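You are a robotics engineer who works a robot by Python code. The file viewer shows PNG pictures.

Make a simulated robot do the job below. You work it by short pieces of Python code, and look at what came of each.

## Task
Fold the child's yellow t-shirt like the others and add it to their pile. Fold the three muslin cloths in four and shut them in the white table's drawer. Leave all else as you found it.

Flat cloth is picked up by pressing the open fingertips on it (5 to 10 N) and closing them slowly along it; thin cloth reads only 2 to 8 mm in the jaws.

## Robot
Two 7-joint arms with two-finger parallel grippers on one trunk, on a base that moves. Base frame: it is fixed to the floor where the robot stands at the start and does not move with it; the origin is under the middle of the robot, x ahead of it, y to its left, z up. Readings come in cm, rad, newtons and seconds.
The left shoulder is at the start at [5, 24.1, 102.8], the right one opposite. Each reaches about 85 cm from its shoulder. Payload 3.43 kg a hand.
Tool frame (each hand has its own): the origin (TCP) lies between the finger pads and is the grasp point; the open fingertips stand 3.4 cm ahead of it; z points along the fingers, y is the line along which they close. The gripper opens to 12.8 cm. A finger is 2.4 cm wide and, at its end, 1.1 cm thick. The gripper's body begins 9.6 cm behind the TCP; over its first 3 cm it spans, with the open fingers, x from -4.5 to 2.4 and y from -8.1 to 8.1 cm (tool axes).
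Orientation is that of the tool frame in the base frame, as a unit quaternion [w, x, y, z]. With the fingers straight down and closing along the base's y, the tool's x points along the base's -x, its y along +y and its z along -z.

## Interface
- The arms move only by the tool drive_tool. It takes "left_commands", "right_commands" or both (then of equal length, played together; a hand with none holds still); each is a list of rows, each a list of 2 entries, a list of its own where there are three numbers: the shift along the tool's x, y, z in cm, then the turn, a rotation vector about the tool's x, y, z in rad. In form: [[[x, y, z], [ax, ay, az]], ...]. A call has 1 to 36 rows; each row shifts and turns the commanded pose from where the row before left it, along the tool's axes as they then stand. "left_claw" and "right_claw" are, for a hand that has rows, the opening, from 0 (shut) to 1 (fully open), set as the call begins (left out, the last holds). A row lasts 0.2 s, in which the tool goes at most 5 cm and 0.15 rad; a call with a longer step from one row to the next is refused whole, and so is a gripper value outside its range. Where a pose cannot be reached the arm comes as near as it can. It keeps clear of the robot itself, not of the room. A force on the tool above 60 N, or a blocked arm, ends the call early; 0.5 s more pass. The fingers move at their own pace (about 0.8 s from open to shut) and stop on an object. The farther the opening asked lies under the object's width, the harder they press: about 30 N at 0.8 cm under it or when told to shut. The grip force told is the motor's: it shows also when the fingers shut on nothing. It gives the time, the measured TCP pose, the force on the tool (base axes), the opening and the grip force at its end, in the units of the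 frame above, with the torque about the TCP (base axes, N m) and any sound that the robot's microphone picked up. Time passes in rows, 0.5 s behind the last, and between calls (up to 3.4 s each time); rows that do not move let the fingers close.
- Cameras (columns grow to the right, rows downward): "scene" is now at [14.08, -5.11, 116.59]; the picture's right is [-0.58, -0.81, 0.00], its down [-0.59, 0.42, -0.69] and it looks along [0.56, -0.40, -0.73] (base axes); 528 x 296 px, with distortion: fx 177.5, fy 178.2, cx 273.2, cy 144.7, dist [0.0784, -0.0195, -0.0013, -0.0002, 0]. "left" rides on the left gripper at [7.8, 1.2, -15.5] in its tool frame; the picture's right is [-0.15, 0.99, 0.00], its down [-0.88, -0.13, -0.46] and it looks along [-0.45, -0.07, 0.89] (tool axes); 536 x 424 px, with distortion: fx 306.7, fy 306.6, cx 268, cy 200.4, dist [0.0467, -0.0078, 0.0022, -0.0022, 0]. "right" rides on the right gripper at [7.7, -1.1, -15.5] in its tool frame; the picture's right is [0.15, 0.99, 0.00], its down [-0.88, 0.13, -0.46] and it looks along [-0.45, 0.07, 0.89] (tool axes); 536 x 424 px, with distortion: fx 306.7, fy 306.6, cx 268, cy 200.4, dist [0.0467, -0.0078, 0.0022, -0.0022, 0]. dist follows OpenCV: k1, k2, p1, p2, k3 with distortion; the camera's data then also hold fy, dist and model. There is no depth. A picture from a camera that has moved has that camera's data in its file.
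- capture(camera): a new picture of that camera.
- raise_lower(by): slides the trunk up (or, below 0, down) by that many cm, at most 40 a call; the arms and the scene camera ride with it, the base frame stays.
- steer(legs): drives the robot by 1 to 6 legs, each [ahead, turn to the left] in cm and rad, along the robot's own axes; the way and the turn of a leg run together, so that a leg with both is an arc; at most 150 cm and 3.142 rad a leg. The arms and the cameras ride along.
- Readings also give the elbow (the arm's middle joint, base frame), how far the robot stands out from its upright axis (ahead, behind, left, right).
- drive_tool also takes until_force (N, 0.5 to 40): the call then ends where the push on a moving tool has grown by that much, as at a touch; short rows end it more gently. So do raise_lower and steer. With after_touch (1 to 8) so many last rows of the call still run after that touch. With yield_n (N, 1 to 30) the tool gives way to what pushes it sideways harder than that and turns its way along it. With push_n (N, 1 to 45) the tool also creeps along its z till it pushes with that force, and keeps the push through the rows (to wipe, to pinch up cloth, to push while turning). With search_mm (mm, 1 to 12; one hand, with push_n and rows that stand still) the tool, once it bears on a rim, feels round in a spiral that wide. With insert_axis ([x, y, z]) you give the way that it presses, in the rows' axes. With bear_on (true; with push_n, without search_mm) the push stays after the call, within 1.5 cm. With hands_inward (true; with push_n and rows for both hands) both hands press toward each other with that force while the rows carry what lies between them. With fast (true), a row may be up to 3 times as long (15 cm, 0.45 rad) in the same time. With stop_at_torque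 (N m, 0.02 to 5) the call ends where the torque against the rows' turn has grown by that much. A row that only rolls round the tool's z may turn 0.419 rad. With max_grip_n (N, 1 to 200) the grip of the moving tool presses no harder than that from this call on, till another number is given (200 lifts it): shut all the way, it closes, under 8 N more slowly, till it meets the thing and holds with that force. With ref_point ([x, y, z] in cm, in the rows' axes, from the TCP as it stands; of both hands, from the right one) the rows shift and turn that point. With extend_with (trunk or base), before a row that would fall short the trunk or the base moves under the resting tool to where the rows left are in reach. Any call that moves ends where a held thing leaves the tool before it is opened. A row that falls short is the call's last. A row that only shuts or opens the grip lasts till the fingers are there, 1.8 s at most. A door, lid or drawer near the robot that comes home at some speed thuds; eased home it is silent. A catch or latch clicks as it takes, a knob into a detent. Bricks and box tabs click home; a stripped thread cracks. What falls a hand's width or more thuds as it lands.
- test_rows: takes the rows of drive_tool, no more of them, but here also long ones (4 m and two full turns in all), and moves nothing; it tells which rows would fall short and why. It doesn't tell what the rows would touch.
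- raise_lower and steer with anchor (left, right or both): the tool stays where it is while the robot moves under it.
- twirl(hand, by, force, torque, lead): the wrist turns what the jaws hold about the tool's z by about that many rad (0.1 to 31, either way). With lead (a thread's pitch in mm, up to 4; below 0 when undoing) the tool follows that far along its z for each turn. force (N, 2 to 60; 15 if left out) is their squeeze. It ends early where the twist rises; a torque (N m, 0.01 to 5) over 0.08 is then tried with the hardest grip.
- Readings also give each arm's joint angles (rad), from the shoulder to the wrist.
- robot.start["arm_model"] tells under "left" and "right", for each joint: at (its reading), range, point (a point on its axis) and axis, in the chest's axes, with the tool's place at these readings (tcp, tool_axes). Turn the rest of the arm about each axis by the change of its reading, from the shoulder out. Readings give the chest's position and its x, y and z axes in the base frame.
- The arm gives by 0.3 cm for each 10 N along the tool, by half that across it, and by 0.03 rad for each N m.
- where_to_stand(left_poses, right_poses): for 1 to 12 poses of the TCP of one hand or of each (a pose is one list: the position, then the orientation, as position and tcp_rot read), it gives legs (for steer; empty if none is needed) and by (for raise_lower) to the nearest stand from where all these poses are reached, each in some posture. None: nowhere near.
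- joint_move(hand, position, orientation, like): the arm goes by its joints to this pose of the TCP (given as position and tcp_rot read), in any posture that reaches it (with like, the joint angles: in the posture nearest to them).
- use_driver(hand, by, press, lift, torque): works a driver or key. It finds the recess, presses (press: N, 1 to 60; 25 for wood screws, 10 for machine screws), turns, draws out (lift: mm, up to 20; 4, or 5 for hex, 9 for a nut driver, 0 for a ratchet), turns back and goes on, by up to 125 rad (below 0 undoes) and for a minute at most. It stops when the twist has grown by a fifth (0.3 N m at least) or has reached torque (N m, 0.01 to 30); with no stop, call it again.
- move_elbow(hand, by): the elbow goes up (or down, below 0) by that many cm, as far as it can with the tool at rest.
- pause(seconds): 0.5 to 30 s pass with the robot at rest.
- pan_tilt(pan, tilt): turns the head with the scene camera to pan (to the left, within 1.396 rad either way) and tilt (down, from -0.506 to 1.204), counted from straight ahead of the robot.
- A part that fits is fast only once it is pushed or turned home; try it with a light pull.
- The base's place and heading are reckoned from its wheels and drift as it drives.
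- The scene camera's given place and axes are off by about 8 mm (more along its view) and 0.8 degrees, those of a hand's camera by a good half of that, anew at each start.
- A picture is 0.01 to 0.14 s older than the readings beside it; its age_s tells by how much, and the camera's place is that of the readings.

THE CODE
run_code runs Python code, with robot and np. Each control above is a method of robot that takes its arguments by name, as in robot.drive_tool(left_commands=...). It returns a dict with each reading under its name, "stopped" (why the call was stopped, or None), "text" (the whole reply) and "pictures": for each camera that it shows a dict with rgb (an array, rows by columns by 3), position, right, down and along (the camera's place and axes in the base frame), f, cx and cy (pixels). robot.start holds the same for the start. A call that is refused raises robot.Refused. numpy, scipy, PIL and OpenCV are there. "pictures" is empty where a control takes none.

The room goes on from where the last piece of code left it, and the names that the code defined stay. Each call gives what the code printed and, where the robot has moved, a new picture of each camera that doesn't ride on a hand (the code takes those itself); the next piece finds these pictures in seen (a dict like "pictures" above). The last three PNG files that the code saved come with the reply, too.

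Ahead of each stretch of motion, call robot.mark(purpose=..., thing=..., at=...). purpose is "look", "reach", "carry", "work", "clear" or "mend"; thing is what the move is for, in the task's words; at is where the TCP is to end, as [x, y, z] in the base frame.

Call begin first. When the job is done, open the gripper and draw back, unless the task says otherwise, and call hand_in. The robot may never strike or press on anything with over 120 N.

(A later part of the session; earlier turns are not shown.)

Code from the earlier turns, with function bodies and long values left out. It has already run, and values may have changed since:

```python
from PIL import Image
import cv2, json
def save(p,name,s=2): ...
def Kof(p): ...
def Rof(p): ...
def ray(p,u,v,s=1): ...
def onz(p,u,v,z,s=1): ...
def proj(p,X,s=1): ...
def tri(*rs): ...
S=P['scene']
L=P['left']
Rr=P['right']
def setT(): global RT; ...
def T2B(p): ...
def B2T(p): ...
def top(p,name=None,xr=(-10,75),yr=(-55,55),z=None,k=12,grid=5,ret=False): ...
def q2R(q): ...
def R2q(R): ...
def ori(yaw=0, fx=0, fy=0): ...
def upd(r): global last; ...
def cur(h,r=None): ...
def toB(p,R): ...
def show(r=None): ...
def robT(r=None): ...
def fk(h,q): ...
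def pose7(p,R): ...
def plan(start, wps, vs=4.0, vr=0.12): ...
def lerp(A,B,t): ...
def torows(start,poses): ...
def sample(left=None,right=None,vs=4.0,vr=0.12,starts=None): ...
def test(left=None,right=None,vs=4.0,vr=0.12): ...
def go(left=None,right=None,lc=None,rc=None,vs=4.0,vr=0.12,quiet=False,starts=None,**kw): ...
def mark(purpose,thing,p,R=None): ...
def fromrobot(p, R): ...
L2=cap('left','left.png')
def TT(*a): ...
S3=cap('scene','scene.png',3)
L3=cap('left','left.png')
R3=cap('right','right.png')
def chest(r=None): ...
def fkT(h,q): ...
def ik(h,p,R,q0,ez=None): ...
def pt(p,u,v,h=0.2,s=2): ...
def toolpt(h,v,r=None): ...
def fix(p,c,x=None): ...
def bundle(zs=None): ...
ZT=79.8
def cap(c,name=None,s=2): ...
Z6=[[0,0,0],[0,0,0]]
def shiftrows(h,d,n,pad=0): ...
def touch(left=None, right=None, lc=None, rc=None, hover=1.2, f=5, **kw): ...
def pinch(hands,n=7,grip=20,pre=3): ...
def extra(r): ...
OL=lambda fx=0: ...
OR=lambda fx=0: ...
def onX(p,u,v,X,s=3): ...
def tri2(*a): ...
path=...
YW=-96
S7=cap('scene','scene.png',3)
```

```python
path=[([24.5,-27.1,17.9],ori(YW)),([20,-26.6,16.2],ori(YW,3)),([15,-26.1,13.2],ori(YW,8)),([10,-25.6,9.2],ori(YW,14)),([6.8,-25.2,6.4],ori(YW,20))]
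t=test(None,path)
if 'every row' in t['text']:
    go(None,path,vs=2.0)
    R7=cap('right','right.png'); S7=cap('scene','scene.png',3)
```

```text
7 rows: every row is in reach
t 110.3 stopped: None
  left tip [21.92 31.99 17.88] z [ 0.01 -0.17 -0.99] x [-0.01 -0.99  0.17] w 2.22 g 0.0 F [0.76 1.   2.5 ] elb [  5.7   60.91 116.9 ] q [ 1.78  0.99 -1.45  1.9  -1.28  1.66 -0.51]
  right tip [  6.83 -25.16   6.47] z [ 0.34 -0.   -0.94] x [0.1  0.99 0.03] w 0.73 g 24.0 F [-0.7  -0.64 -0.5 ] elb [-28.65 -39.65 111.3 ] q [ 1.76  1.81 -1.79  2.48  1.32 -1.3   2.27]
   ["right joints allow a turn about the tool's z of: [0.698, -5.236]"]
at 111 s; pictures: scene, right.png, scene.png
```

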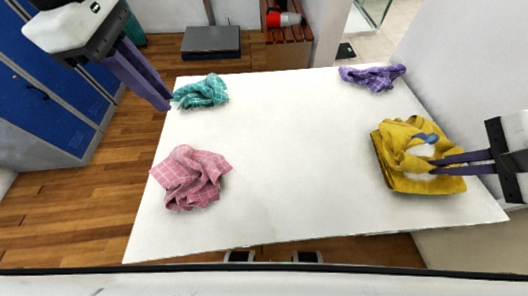

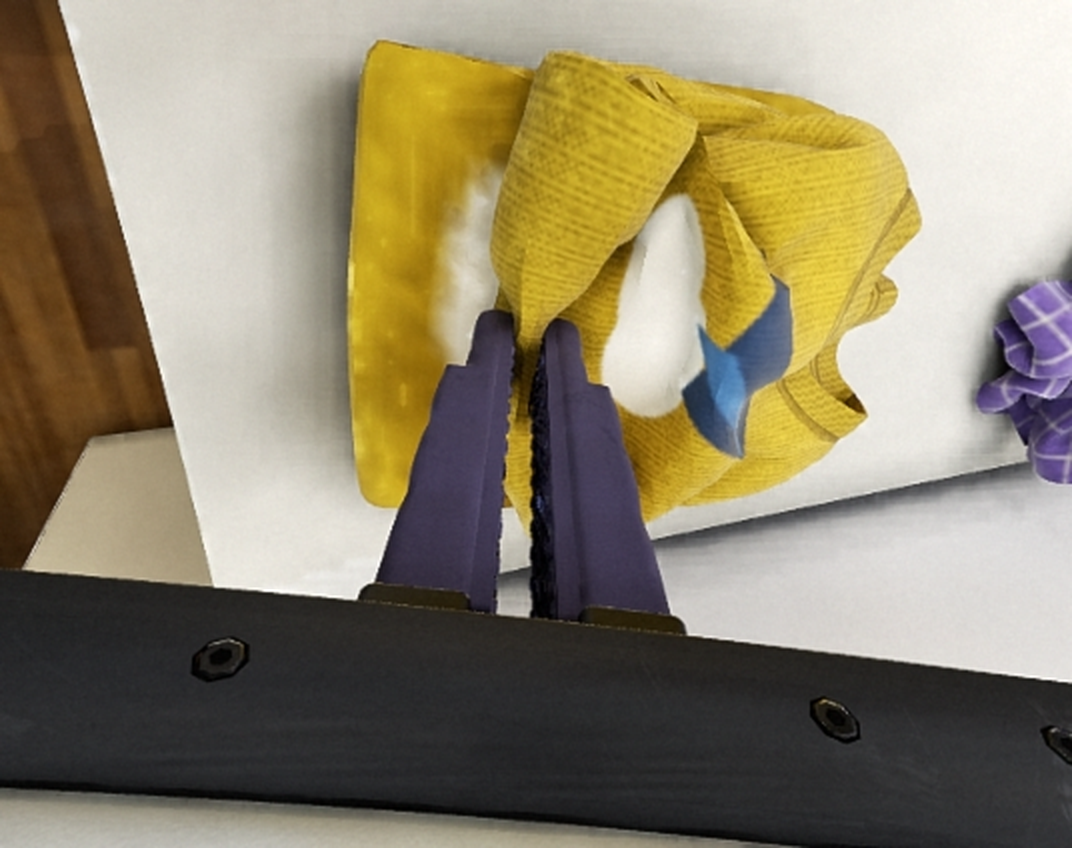

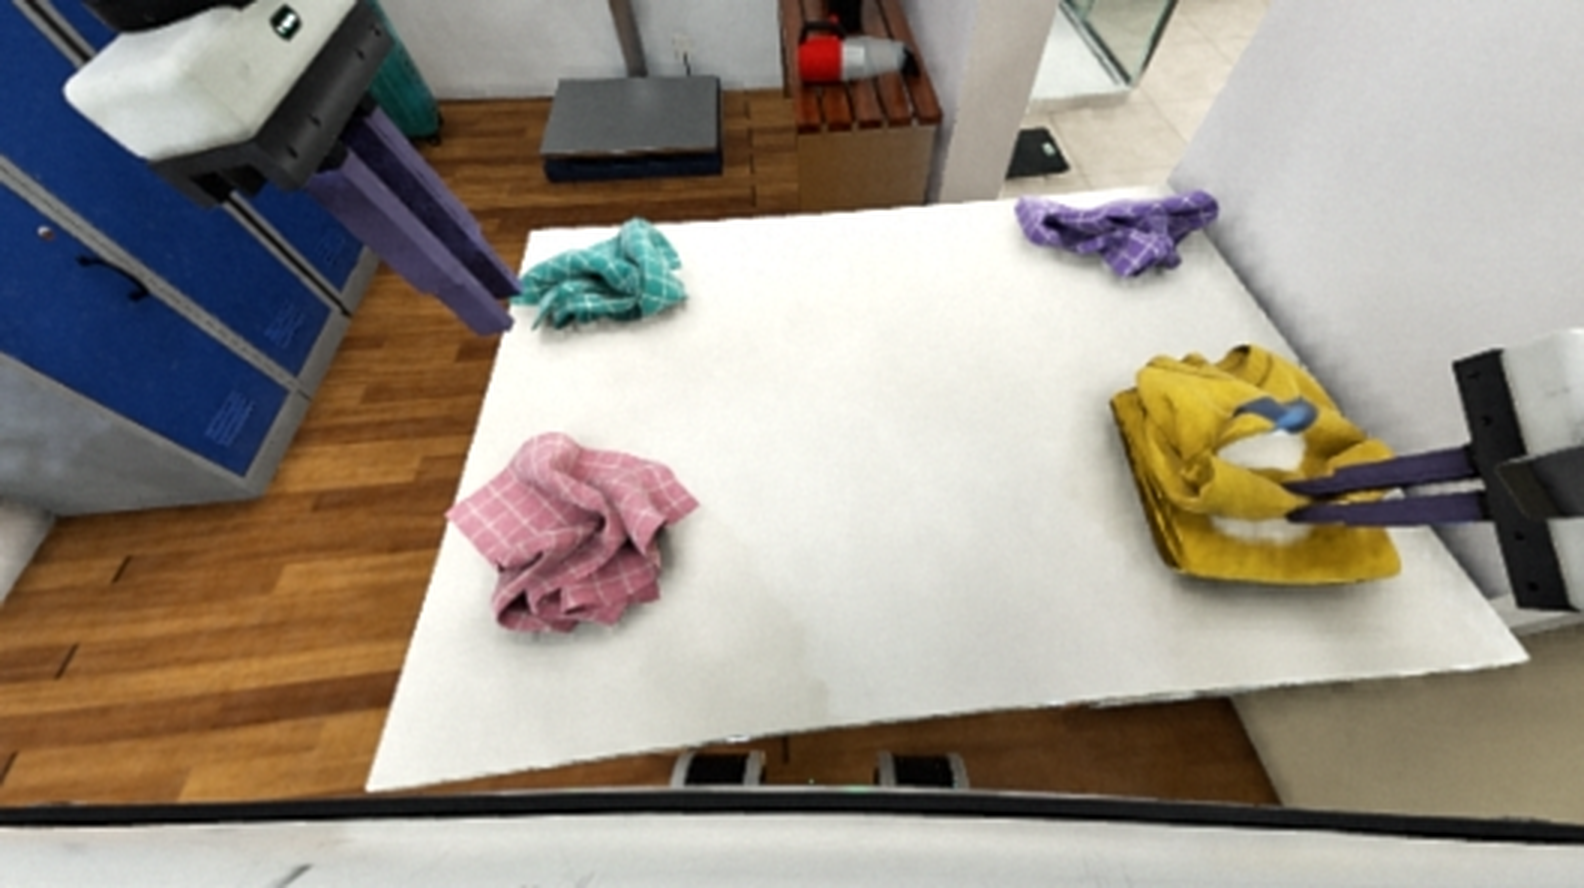

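```python
go(None,[([5.2,-25.0,6.0],ori(YW,8))],vs=1.0,quiet=True)
mark('clear','yellow t-shirt',[9,-24,17],ori(YW))
r=upd(robot.drive_tool(right_commands=[Z6],right_claw=6/12.8))
R8=cap('right','c1.png')
go(None,[([5.2,-25.0,10],ori(YW,4)),([9,-24,17],ori(YW))],vs=3.0)
R7=cap('right','right.png'); S7=cap('scene','scene.png',3)
```

```text
["right joints allow a turn about the tool's z of: [0.698, -5.236]"]
t 114.0 stopped: None
  left tip [21.9  31.98 17.89] z [ 0.01 -0.17 -0.99] x [-0.01 -0.99  0.17] w 2.22 g 0.2 F [ 1.34 -0.05  0.2 ] elb [  5.7   60.91 116.9 ] q [ 1.78  0.99 -1.45  1.91 -1.28  1.66 -0.51]
  right tip [  9.12 -23.92  17.02] z [-0.    0.01 -1.  ] x [0.11 0.99 0.  ] w 5.96 g 0.0 F [ 0.16 -1.57 -0.4 ] elb [-14.89 -40.26 116.1 ] q [ 1.94  1.34 -1.6   2.07  1.82 -1.82  2.34]
   ["right joints allow a turn about the tool's z of: [0.698, -5.236]"]
at 114 s; pictures: scene, c1.png, right.png, scene.png
```

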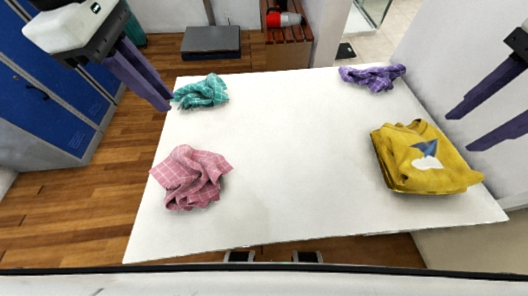

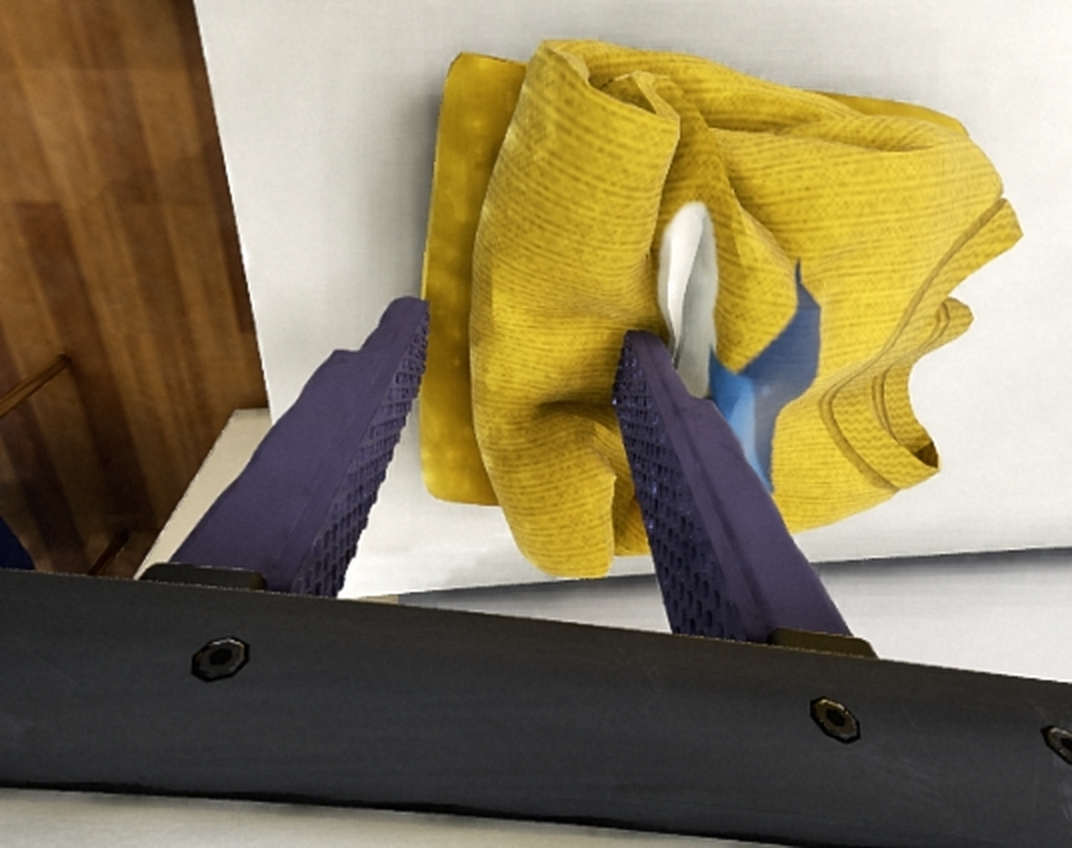

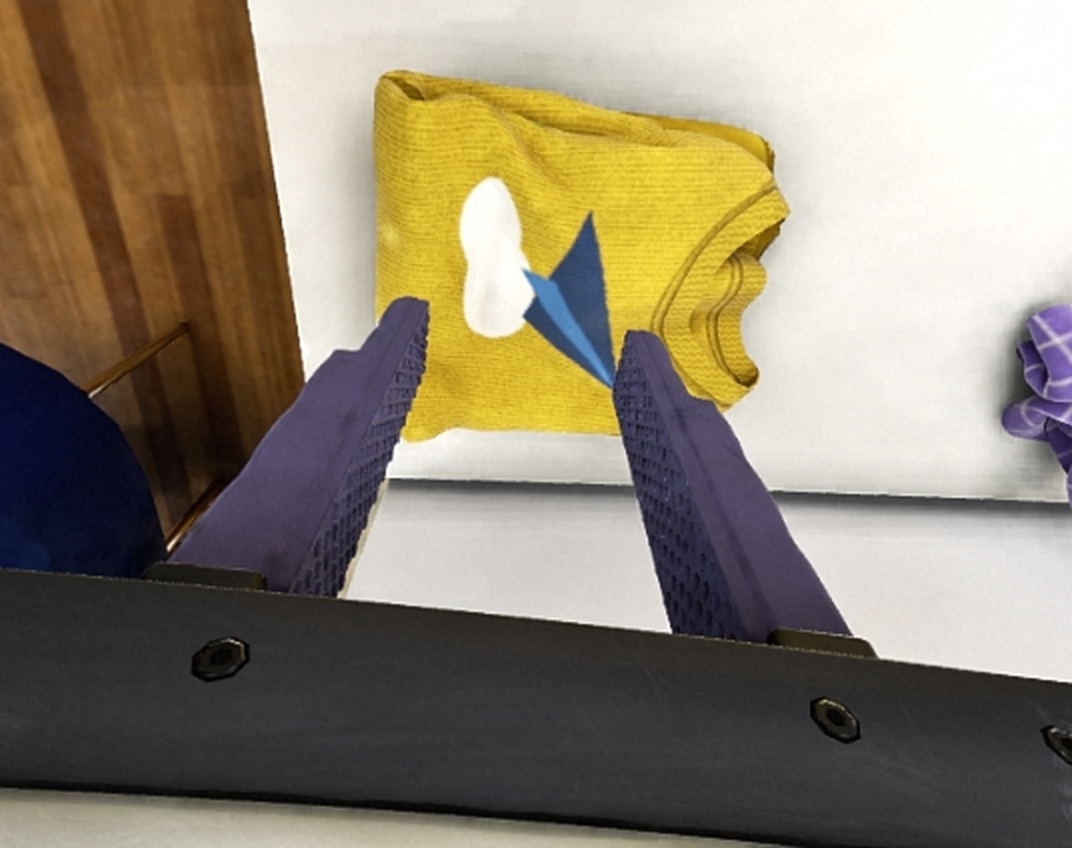

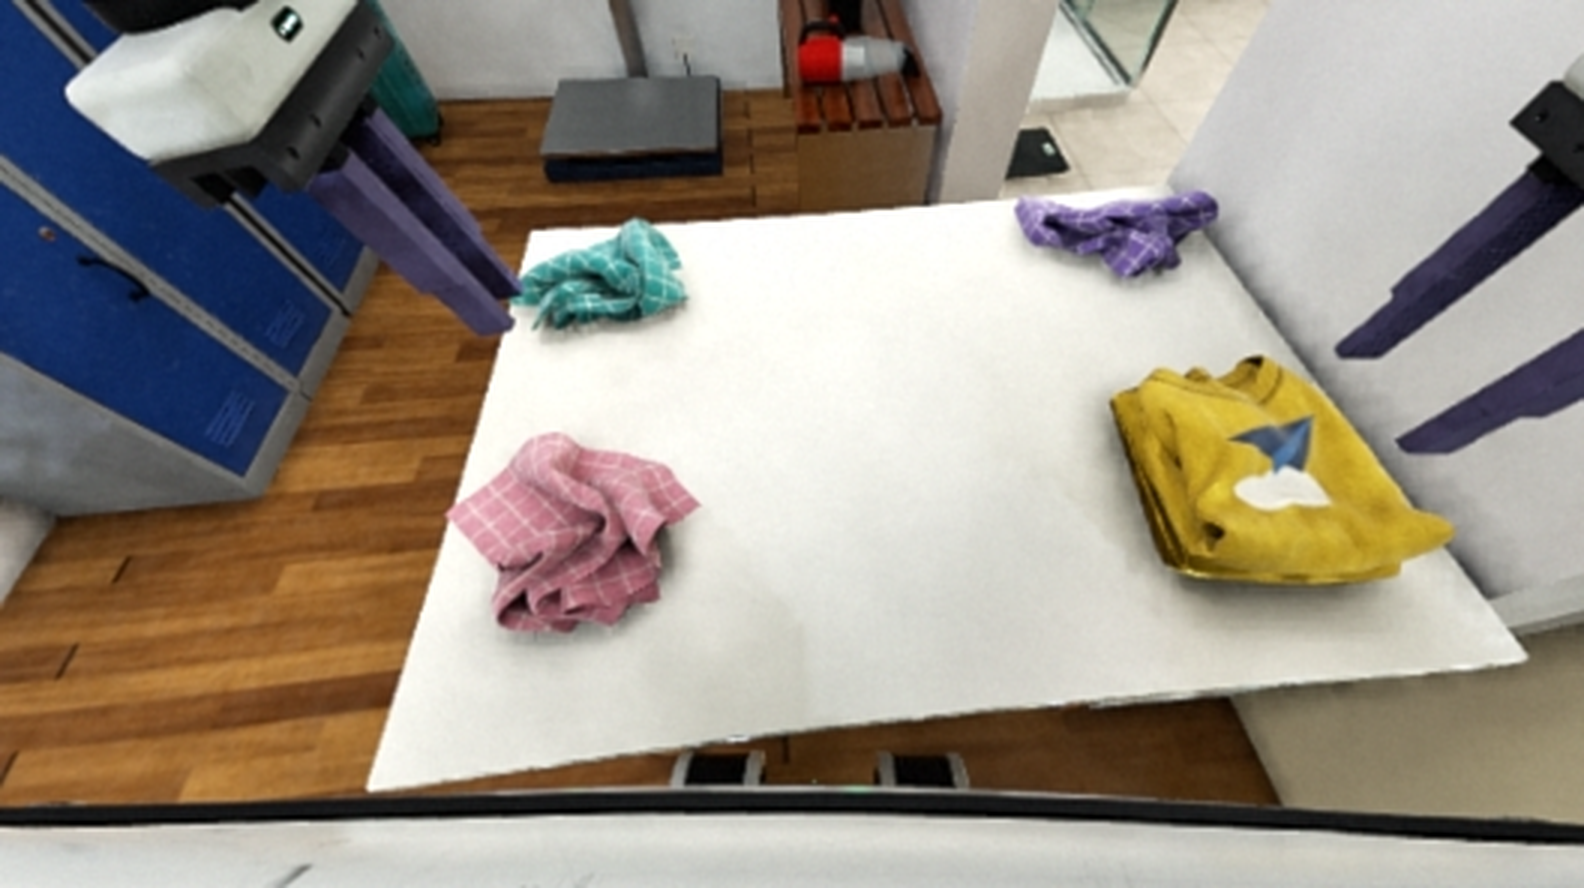

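```python
def tri2(*a):
    X,e=tri(*[ray(p,u,v,s) for p,u,v,s in a]); q=B2T(X); q[2]-=ZT; return q,e
print('plane tips',tri2((S7,1226,438,3),(R7,591,212,2)),tri2((S7,1313,414,3),(R7,612,387,2)),'cloud',tri2((S7,1236,488,3),(R7,492,178,2)),tri2((S7,1332,502,3),(R7,495,337,2)))
print('neckR',tri2((S7,1258,356,3),(R7,757,385,2)),'neckL',tri2((S7,1165,368,3),(R7,788,210,2)),'NR',tri2((S7,1452,535,3),(R7,408,440,2)))
print('legs',B2T(onz(R7,185,328,0,2)),B2T(onz(R7,222,483,0,2)),[B2T(onz(R7,u,v,45,2)) for u,v in [(0,348),(90,400),(160,540)]])
top(R7,'top.png',xr=(-6,30),yr=(-42,-10),z=ZT+6,k=25)
Image.fromarray(S7['rgb'][105:210,355:500]).resize((1160,840),Image.LANCZOS).save('c1.png')
```

```text
plane tips (array([ 11.6 , -21.05,   8.32]), [0.02, 0.02]) (array([ 13.45, -29.5 ,   7.58]), [0.02, 0.02]) cloud (array([  7.46, -19.9 ,   7.98]), [0.04, 0.04]) (array([  7.1 , -28.29,   5.3 ]), [0.46, 0.46])
neckR (array([ 20.83, -29.68,   6.49]), [0.21, 0.21]) neckL (array([ 20.27, -20.96,   6.77]), [0.21, 0.21]) NR (array([  2.98, -33.49,   6.82]), [0.05, 0.05])
legs [-57.2  -61.88   0.  ] [-56.9  -98.31   0.  ] [array([-52.9 , -47.59,  45.  ]), array([-44.67, -54.19,  45.  ]), array([-41.23, -76.21,  45.  ])]
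at 114 s; pictures: top.png, c1.png
```

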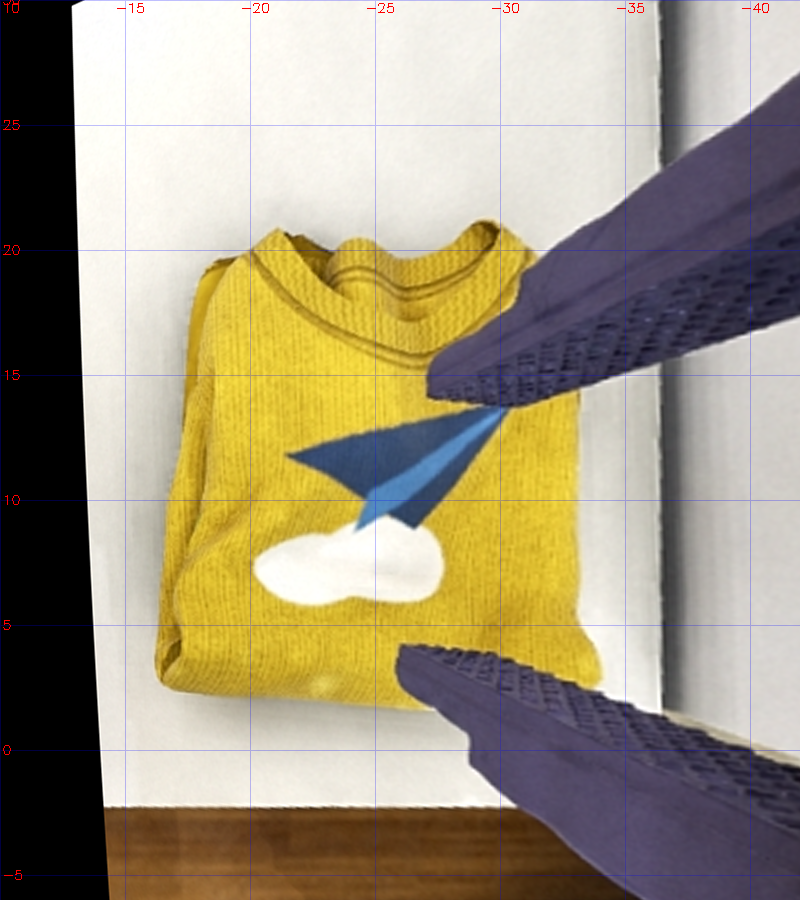

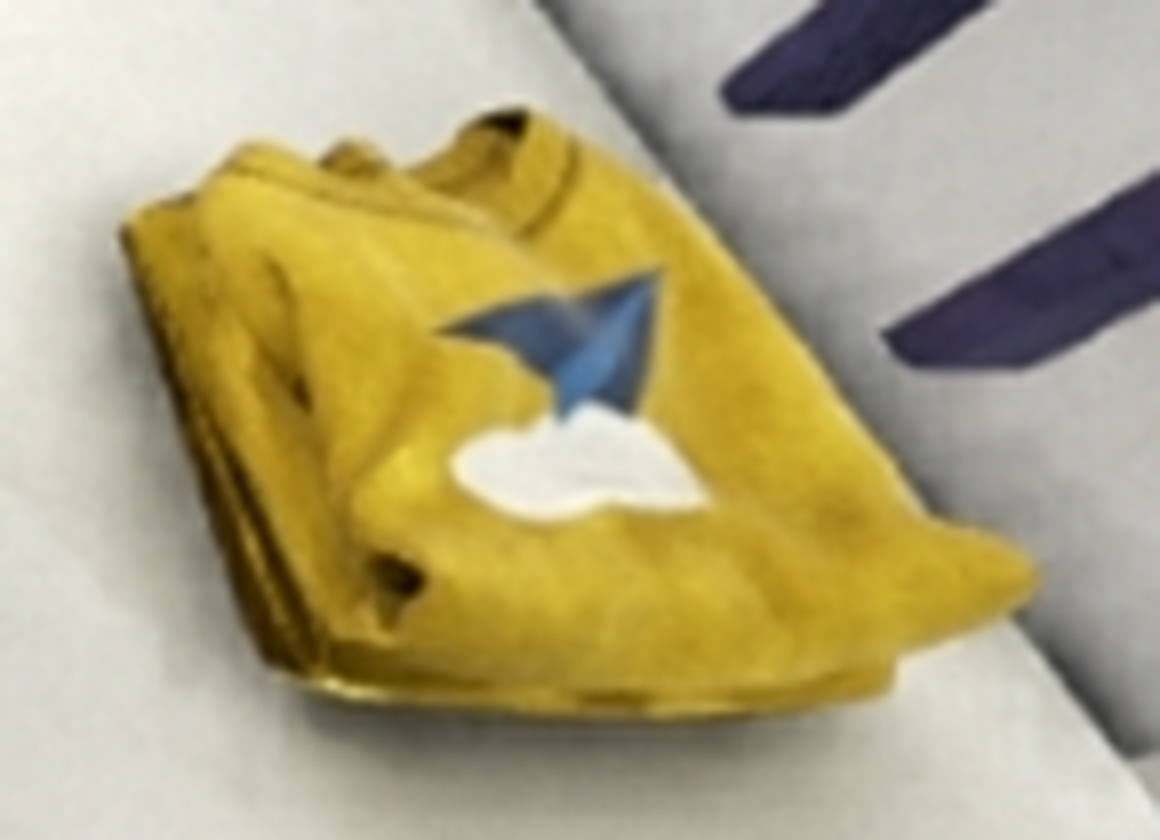

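```python
Rp=ori(-5)
mark('work','yellow t-shirt',[14,-25.4,5.5],Rp)
go(None,[([12,-24.5,14],ori(-35)),([14,-25.4,9.5],Rp)],rc=7.5,quiet=True,vr=0.14)
R8=cap('right','c1.png')
go(None,[([14,-25.4,4.5],Rp)],vs=0.5,until_force=5,quiet=True)
R7=cap('right','right.png'); S7=cap('scene','scene.png',3)
```

```text
["right joints allow a turn about the tool's z of: [2.269, -3.665]"]
t 119.5 stopped: stopped in row 10 (right hand): the force on the tool changed by as much as was asked; the commanded pose now lies on the row's line, as far along as the tool got
  left tip [21.87 32.   17.88] z [ 0.01 -0.17 -0.99] x [-0.01 -0.99  0.17] w 2.22 g 0.0 F [ 0.38 -0.6  -2.1 ] elb [  5.7   60.91 116.9 ] q [ 1.78  0.99 -1.45  1.91 -1.28  1.66 -0.51]
  right tip [ 14.07 -25.36   5.31] z [ 0. -0. -1.] x [-1.    0.09 -0.  ] w 7.45 g 0.0 F [ 0.42 -0.69  3.2 ] elb [-12.23 -39.83 113.3 ] q [ 1.63  1.27 -1.67  1.95  1.57 -1.53  0.66]
   ["right joints allow a turn about the tool's z of: [2.269, -3.665]", "stopped in row 10 (right hand): the force on the tool changed by as much as was asked; the commanded pose now lies on the row's line, as far along as the tool got"]
at 120 s; pictures: scene, c1.png, right.png, scene.png
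```

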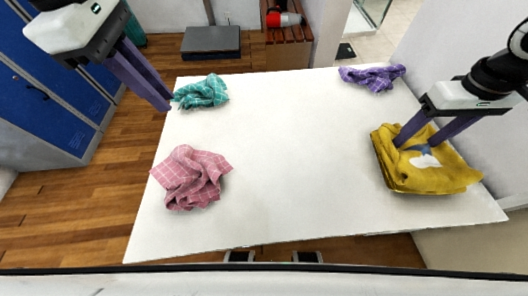

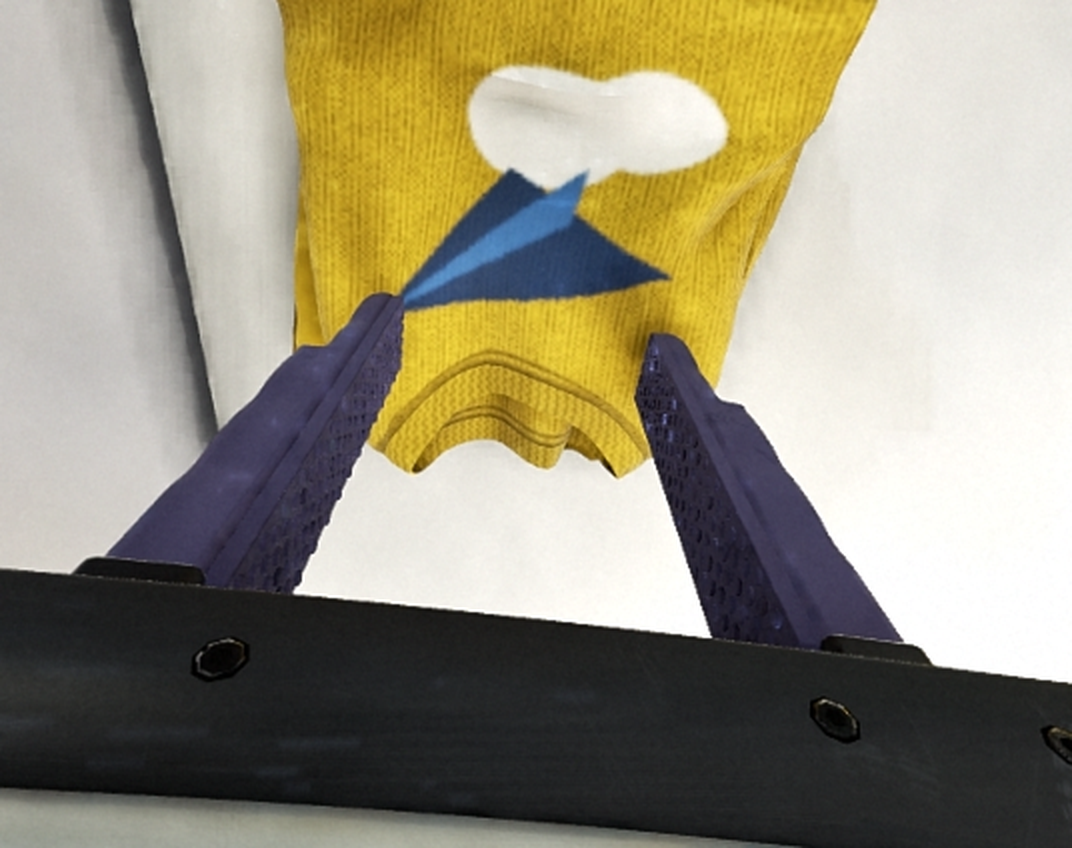

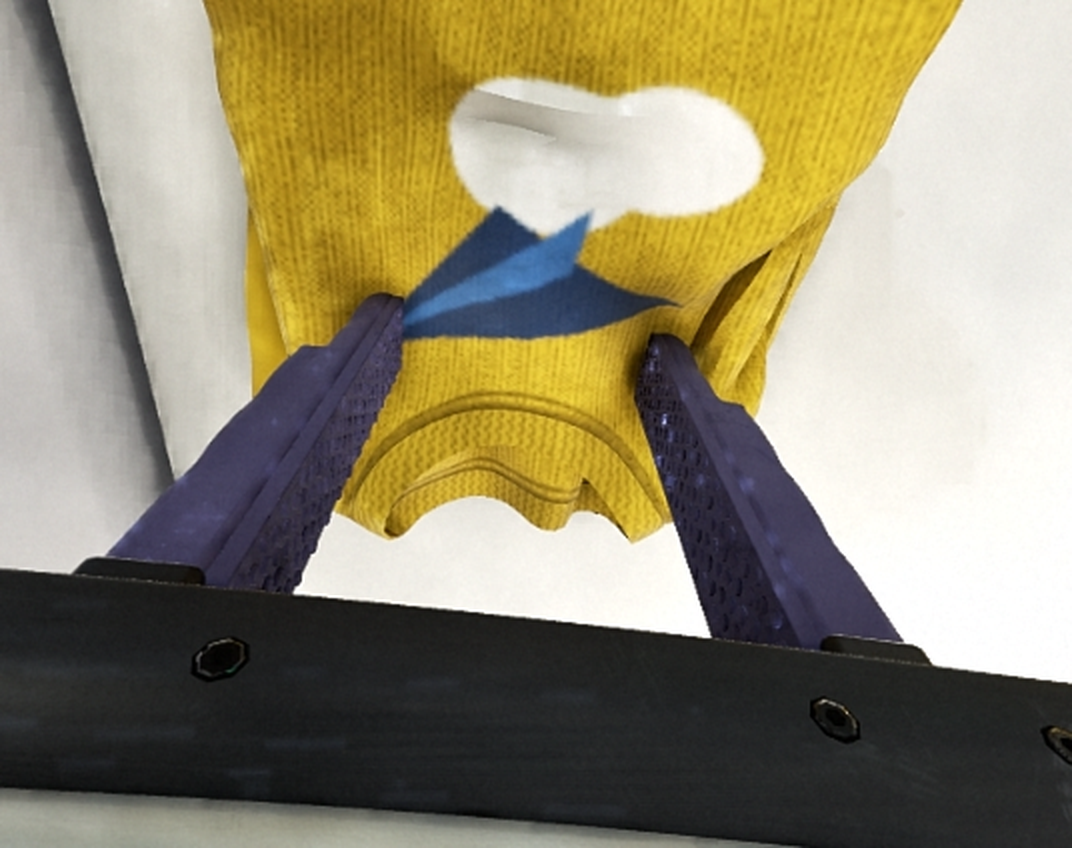

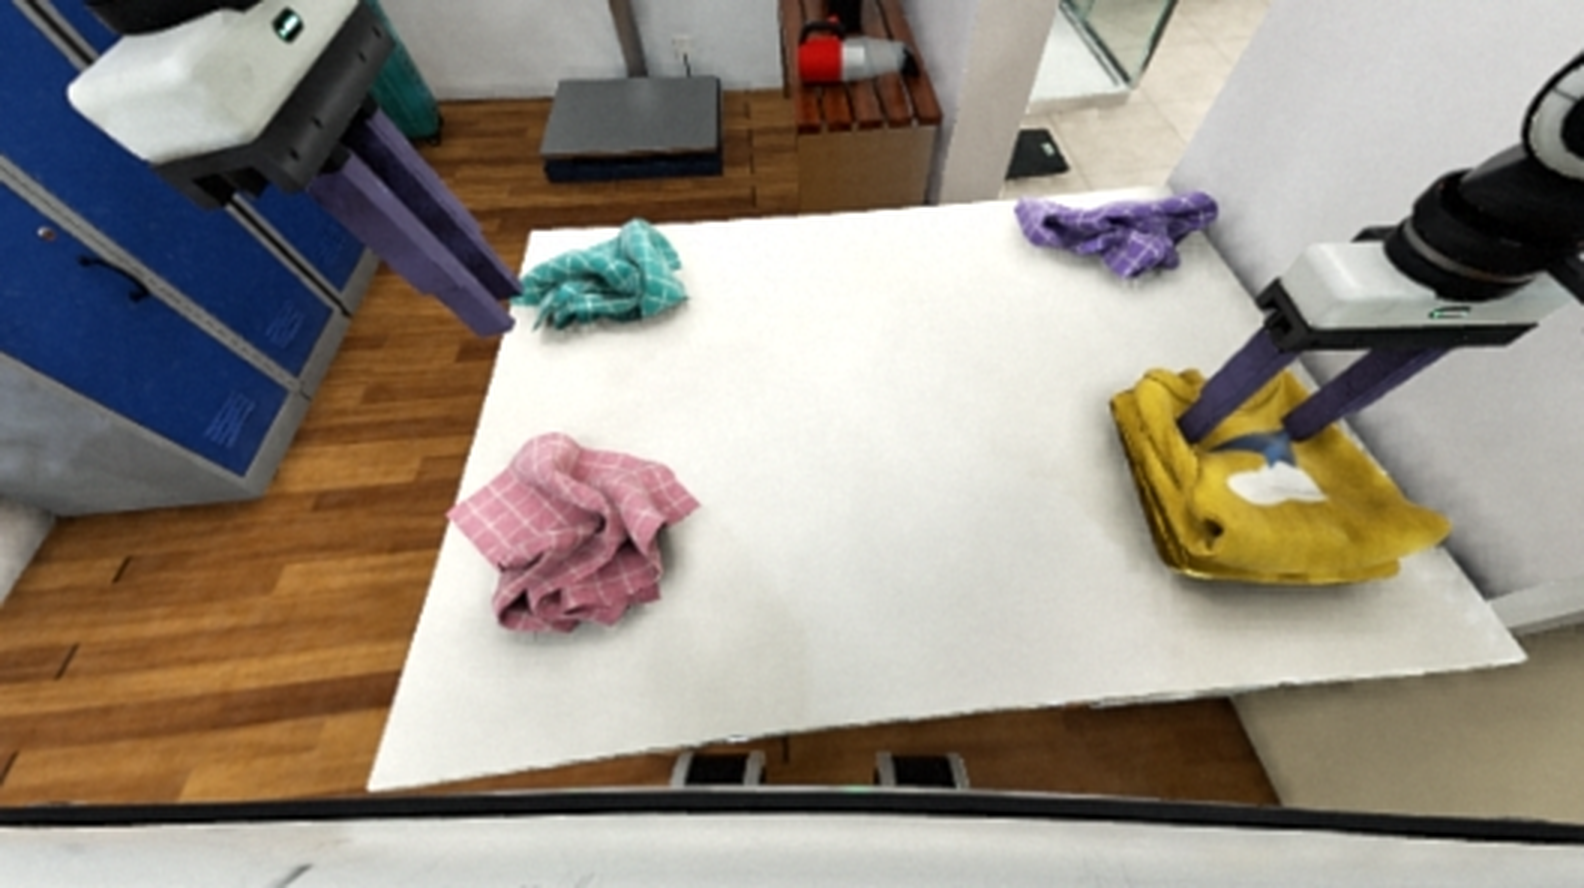

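```python
r=upd(robot.drive_tool(right_commands=[Z6]*2,right_claw=10.0/12.8)); show()
mark('clear','yellow t-shirt',[13,-20,18],Rp)
go(None,[([14,-25.4,10],Rp),([12,-21,18],Rp)],vs=3)
R7=cap('right','right.png'); S7=cap('scene','scene.png',3)
```

```text
t 124.3 stopped: None
  left tip [21.89 31.99 17.9 ] z [ 0.01 -0.17 -0.99] x [-0.01 -0.99  0.17] w 2.22 g 0.1 F [ 0.42 -0.69 -2.1 ] elb [  5.7   60.91 116.9 ] q [ 1.78  0.99 -1.45  1.91 -1.28  1.66 -0.51]
  right tip [ 14.02 -25.41   5.3 ] z [ 0. -0. -1.] x [-1.    0.09 -0.  ] w 9.9 g 0.0 F [ 0.48 -1.32  3.1 ] elb [-12.32 -39.87 113.3 ] q [ 1.63  1.27 -1.67  1.95  1.57 -1.53  0.66]
t 125.9 stopped: None
  left tip [21.9  31.97 17.89] z [ 0.01 -0.17 -0.99] x [-0.01 -0.99  0.17] w 2.22 g 0.0 F [-0.03  0.31 -1.8 ] elb [  5.7   60.91 116.9 ] q [ 1.78  0.99 -1.45  1.91 -1.28  1.66 -0.51]
  right tip [ 11.95 -20.97  17.9 ] z [ 0. -0. -1.] x [-1.    0.09 -0.  ] w 9.95 g 0.2 F [ 1.02 -1.29  0.5 ] elb [-10.68 -39.13 116.8 ] q [ 1.87  1.2  -1.52  2.02  1.81 -1.82  0.83]
   ["right joints allow a turn about the tool's z of: [2.094, -3.84]"]
at 126 s; pictures: scene, right.png, scene.png
```

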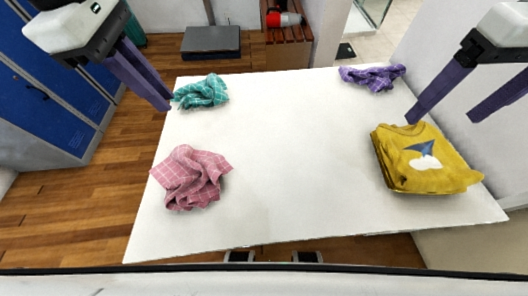

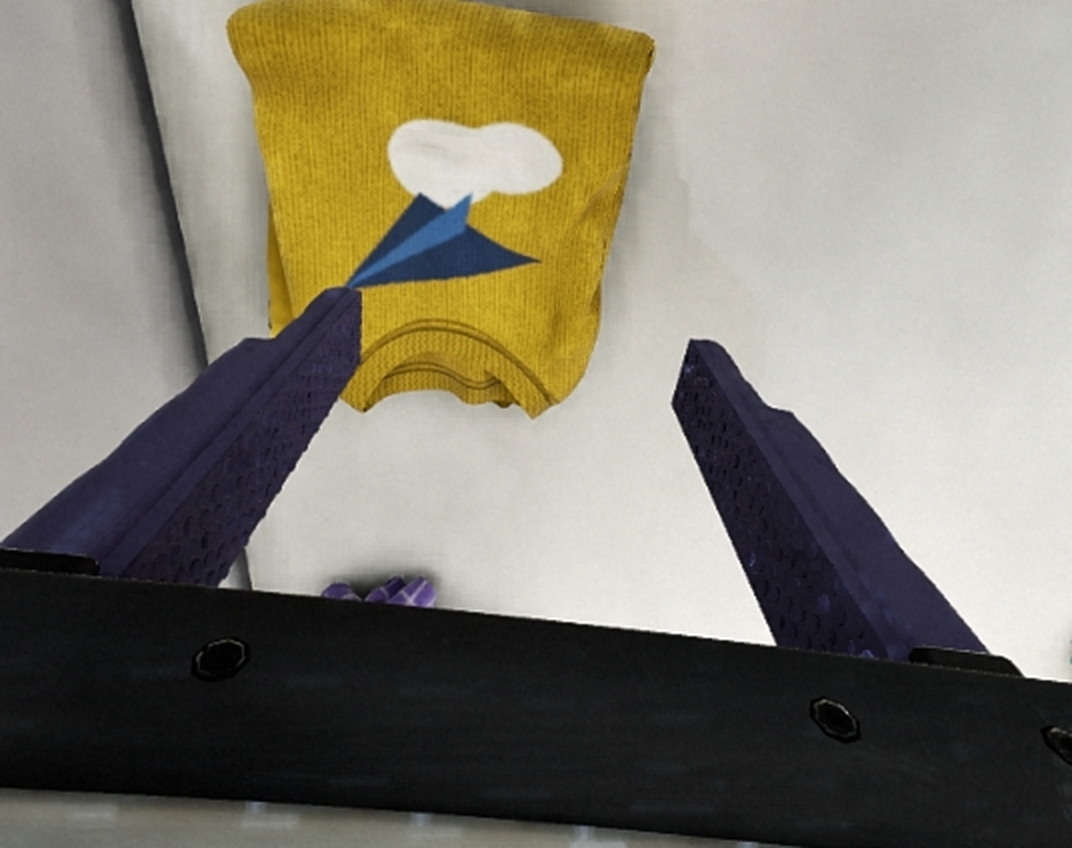

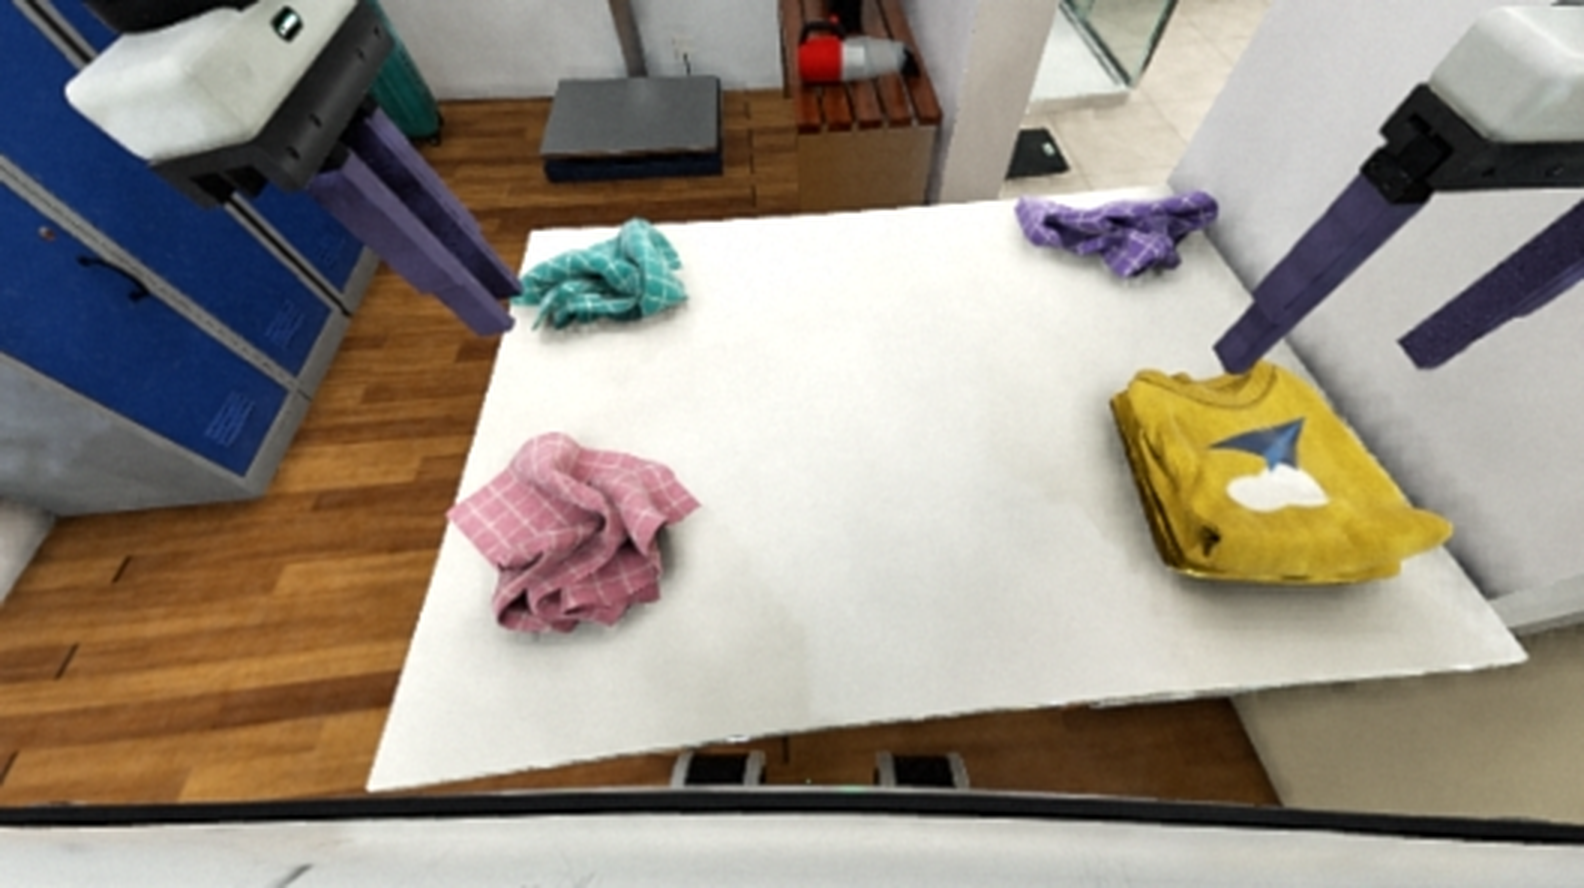

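```python
print('plane tips',tri2((S7,1208,447,3),(R7,542,261,2)),tri2((S7,1306,416,3),(R7,347,288,2)),'cloud',tri2((S7,1228,488,3),(R7,562,162,2)))
Lm=cap('left')
def crop(p,x0,y0,x1,y1,k,name=None):
    im=Image.fromarray(p['rgb'][y0:y1,x0:x1]).resize(((x1-x0)*k,(y1-y0)*k),Image.BICUBIC)
    if name: im.save(name)
    return im
crop(Lm,270,20,450,230,6,'c1.png'); crop(L2,170,55,360,215,6,'c2.png'); crop(L3,105,65,300,215,6,'c3.png')
```

```text
plane tips (array([ 11.69, -20.35,   7.15]), [0.13, 0.13]) (array([ 13.78, -29.6 ,   6.91]), [0.04, 0.04]) cloud (array([  7.55, -19.69,   7.59]), [0.17, 0.17])
at 126 s; pictures: c1.png, c2.png, c3.png
```

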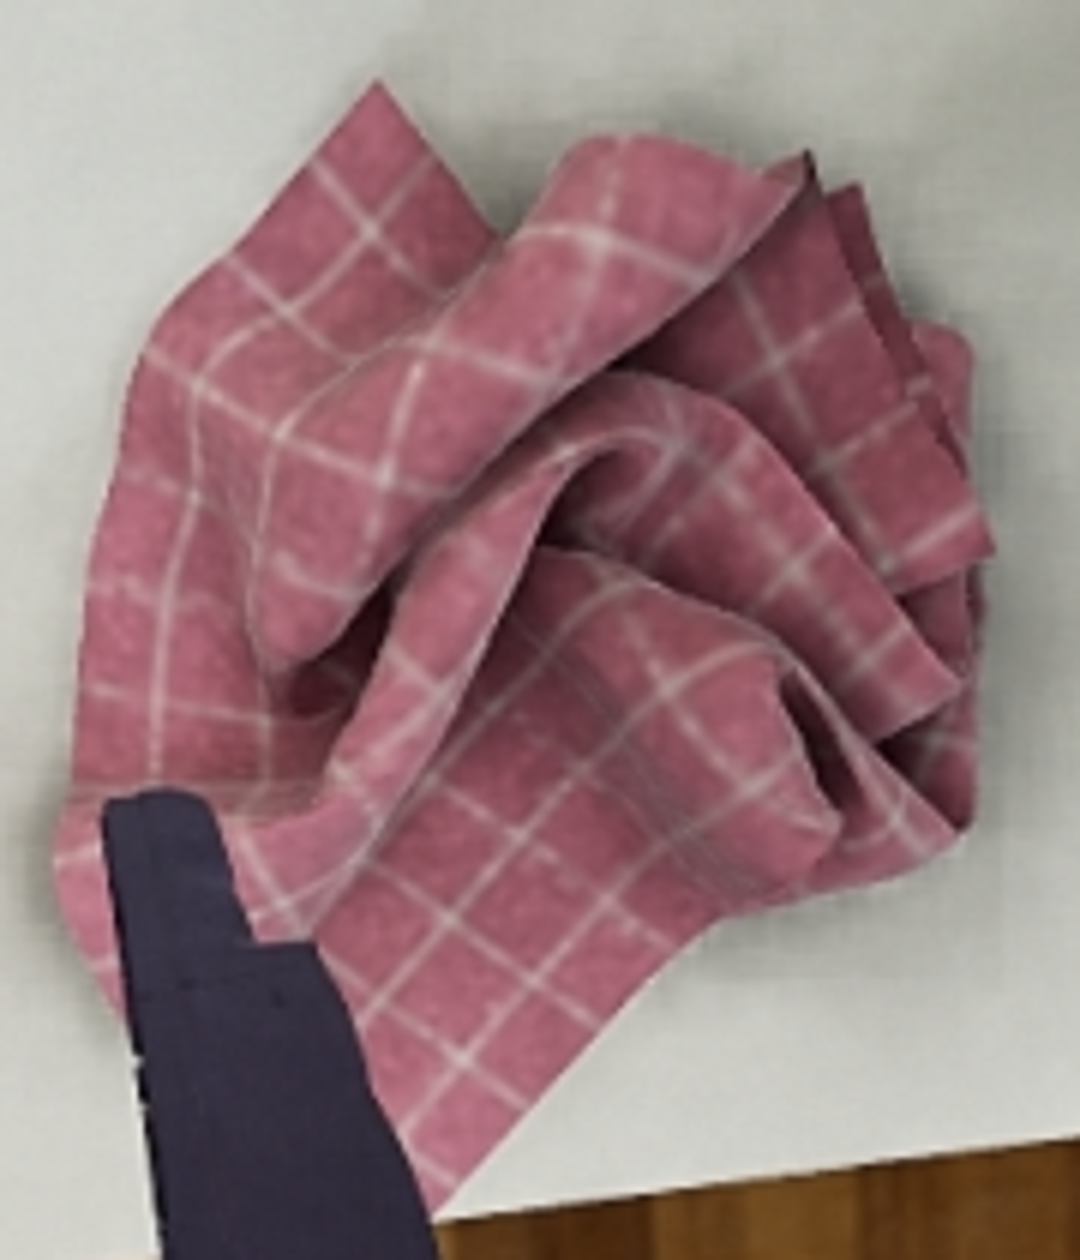

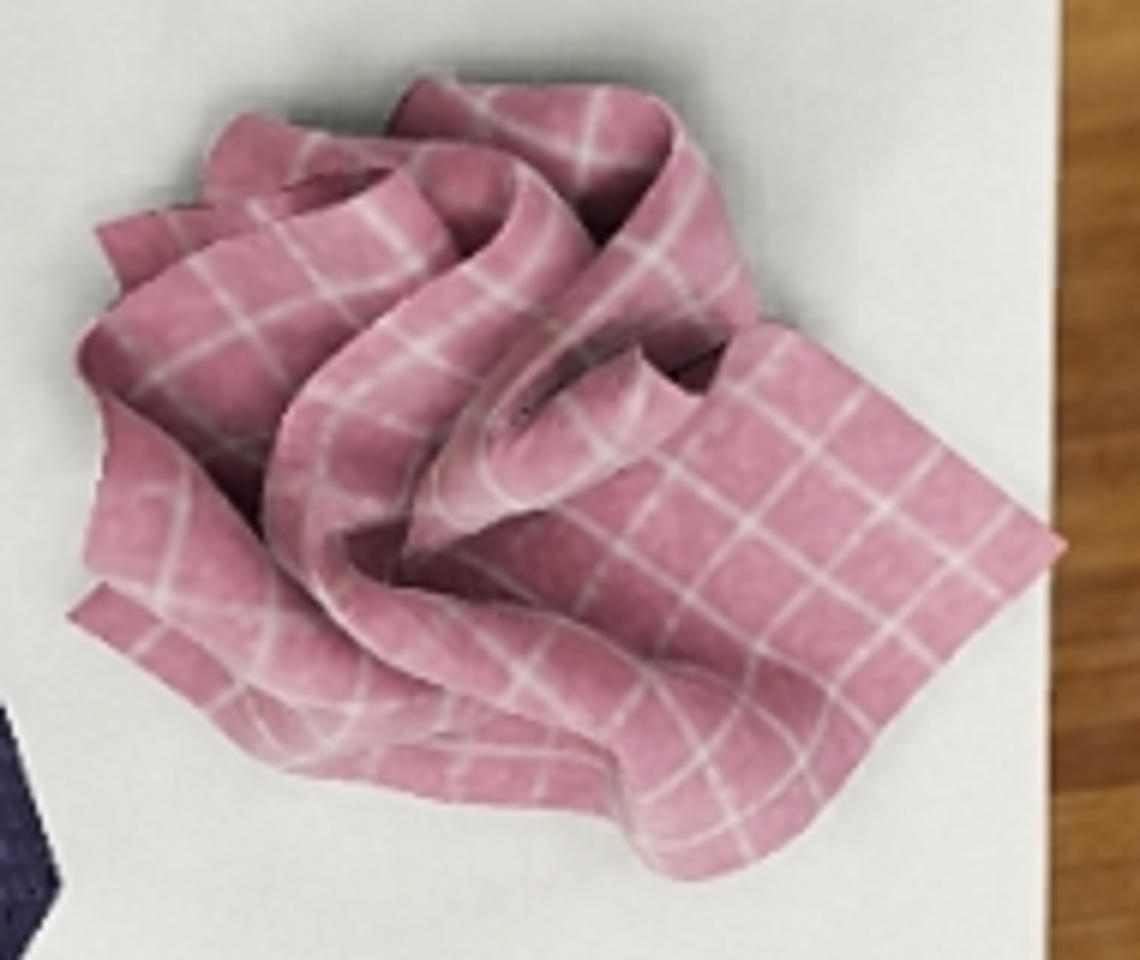

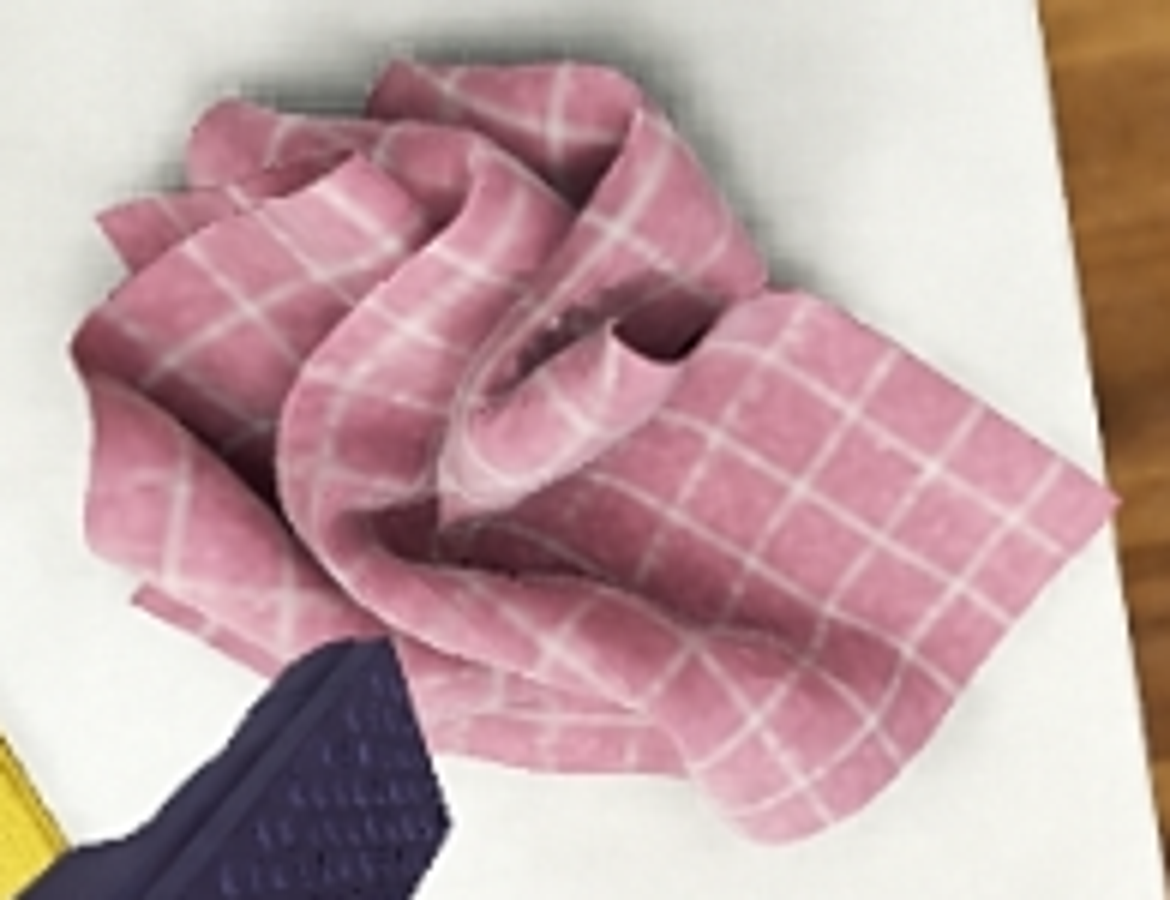

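```python
def front(p,X,yr=(-48,48),zr=(58,82),k=14):
    ys=np.arange(yr[1],yr[0],-1/k); zs=np.arange(zr[1],zr[0],-1/k); Y,Z=np.meshgrid(ys,zs)
    W=T2B(np.stack([np.full(Y.size,X),Y.ravel(),Z.ravel()],1)); uv=proj(p,W)
    im=cv2.remap(p['rgb'],uv[:,0].reshape(Y.shape).astype(np.float32),uv[:,1].reshape(Y.shape).astype(np.float32),cv2.INTER_CUBIC)
    im=np.clip((im/255.)**.7*255*1.15,0,255).astype(np.uint8)
    for gy in range(-40,45,10): cv2.putText(im,str(gy),(int((yr[1]-gy)*k)-8,12),0,.45,(0,0,255),1)
    for gz in range(60,82,5): cv2.putText(im,str(gz),(2,int((zr[1]-gz)*k)+4),0,.45,(0,0,255),1)
    return im
Image.fromarray(np.vstack([front(fix(S,'scene'),0.5),front(fix(L,'left'),0.5),front(fix(Rr,'right'),0.5)])).save('c1.png')
def cp(p,x0,y0,k,u,v,h=0.3): return pt(p,x0+(u+.5)/k-.5,y0+(v+.5)/k-.5,h,1)
A=cp(Lm,270,20,6,378,80); As=cp(Lm,270,20,6,232,255); At=cp(Lm,270,20,6,497,238)
print(A,As,At,'cells',[cp(Lm,270,20,6,u,v) for u,v in [(455,1055),(530,980),(605,900),(450,918),(372,1005)]])
L3c=fix(L3,'left')
B=cp(L3c,105,65,6,1118,500); Bs=cp(L3c,105,65,6,1005,622); Bt=cp(L3c,105,65,6,900,348); print(B,Bs,Bt)
print('table left edge',pt(Lm,1013,403,0),pt(Lm,100,528,0))
top(cap('scene'),'top.png',xr=(-8,60),yr=(-45,48),z=ZT+.3)
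```

```text
[14.06 21.46] [16.95 23.84] [12.17 24.37] cells [array([14.21, 39.8 ]), array([12.56, 38.42]), array([10.96, 36.98]), array([14.06, 36.87]), array([15.8 , 38.47])]
[15.58 44.1 ] [18.24 41.12] [11.23 40.  ]
table left edge [-4.95 43.5 ] [54.97 43.59]
at 126 s; pictures: c1.png, top.png
```

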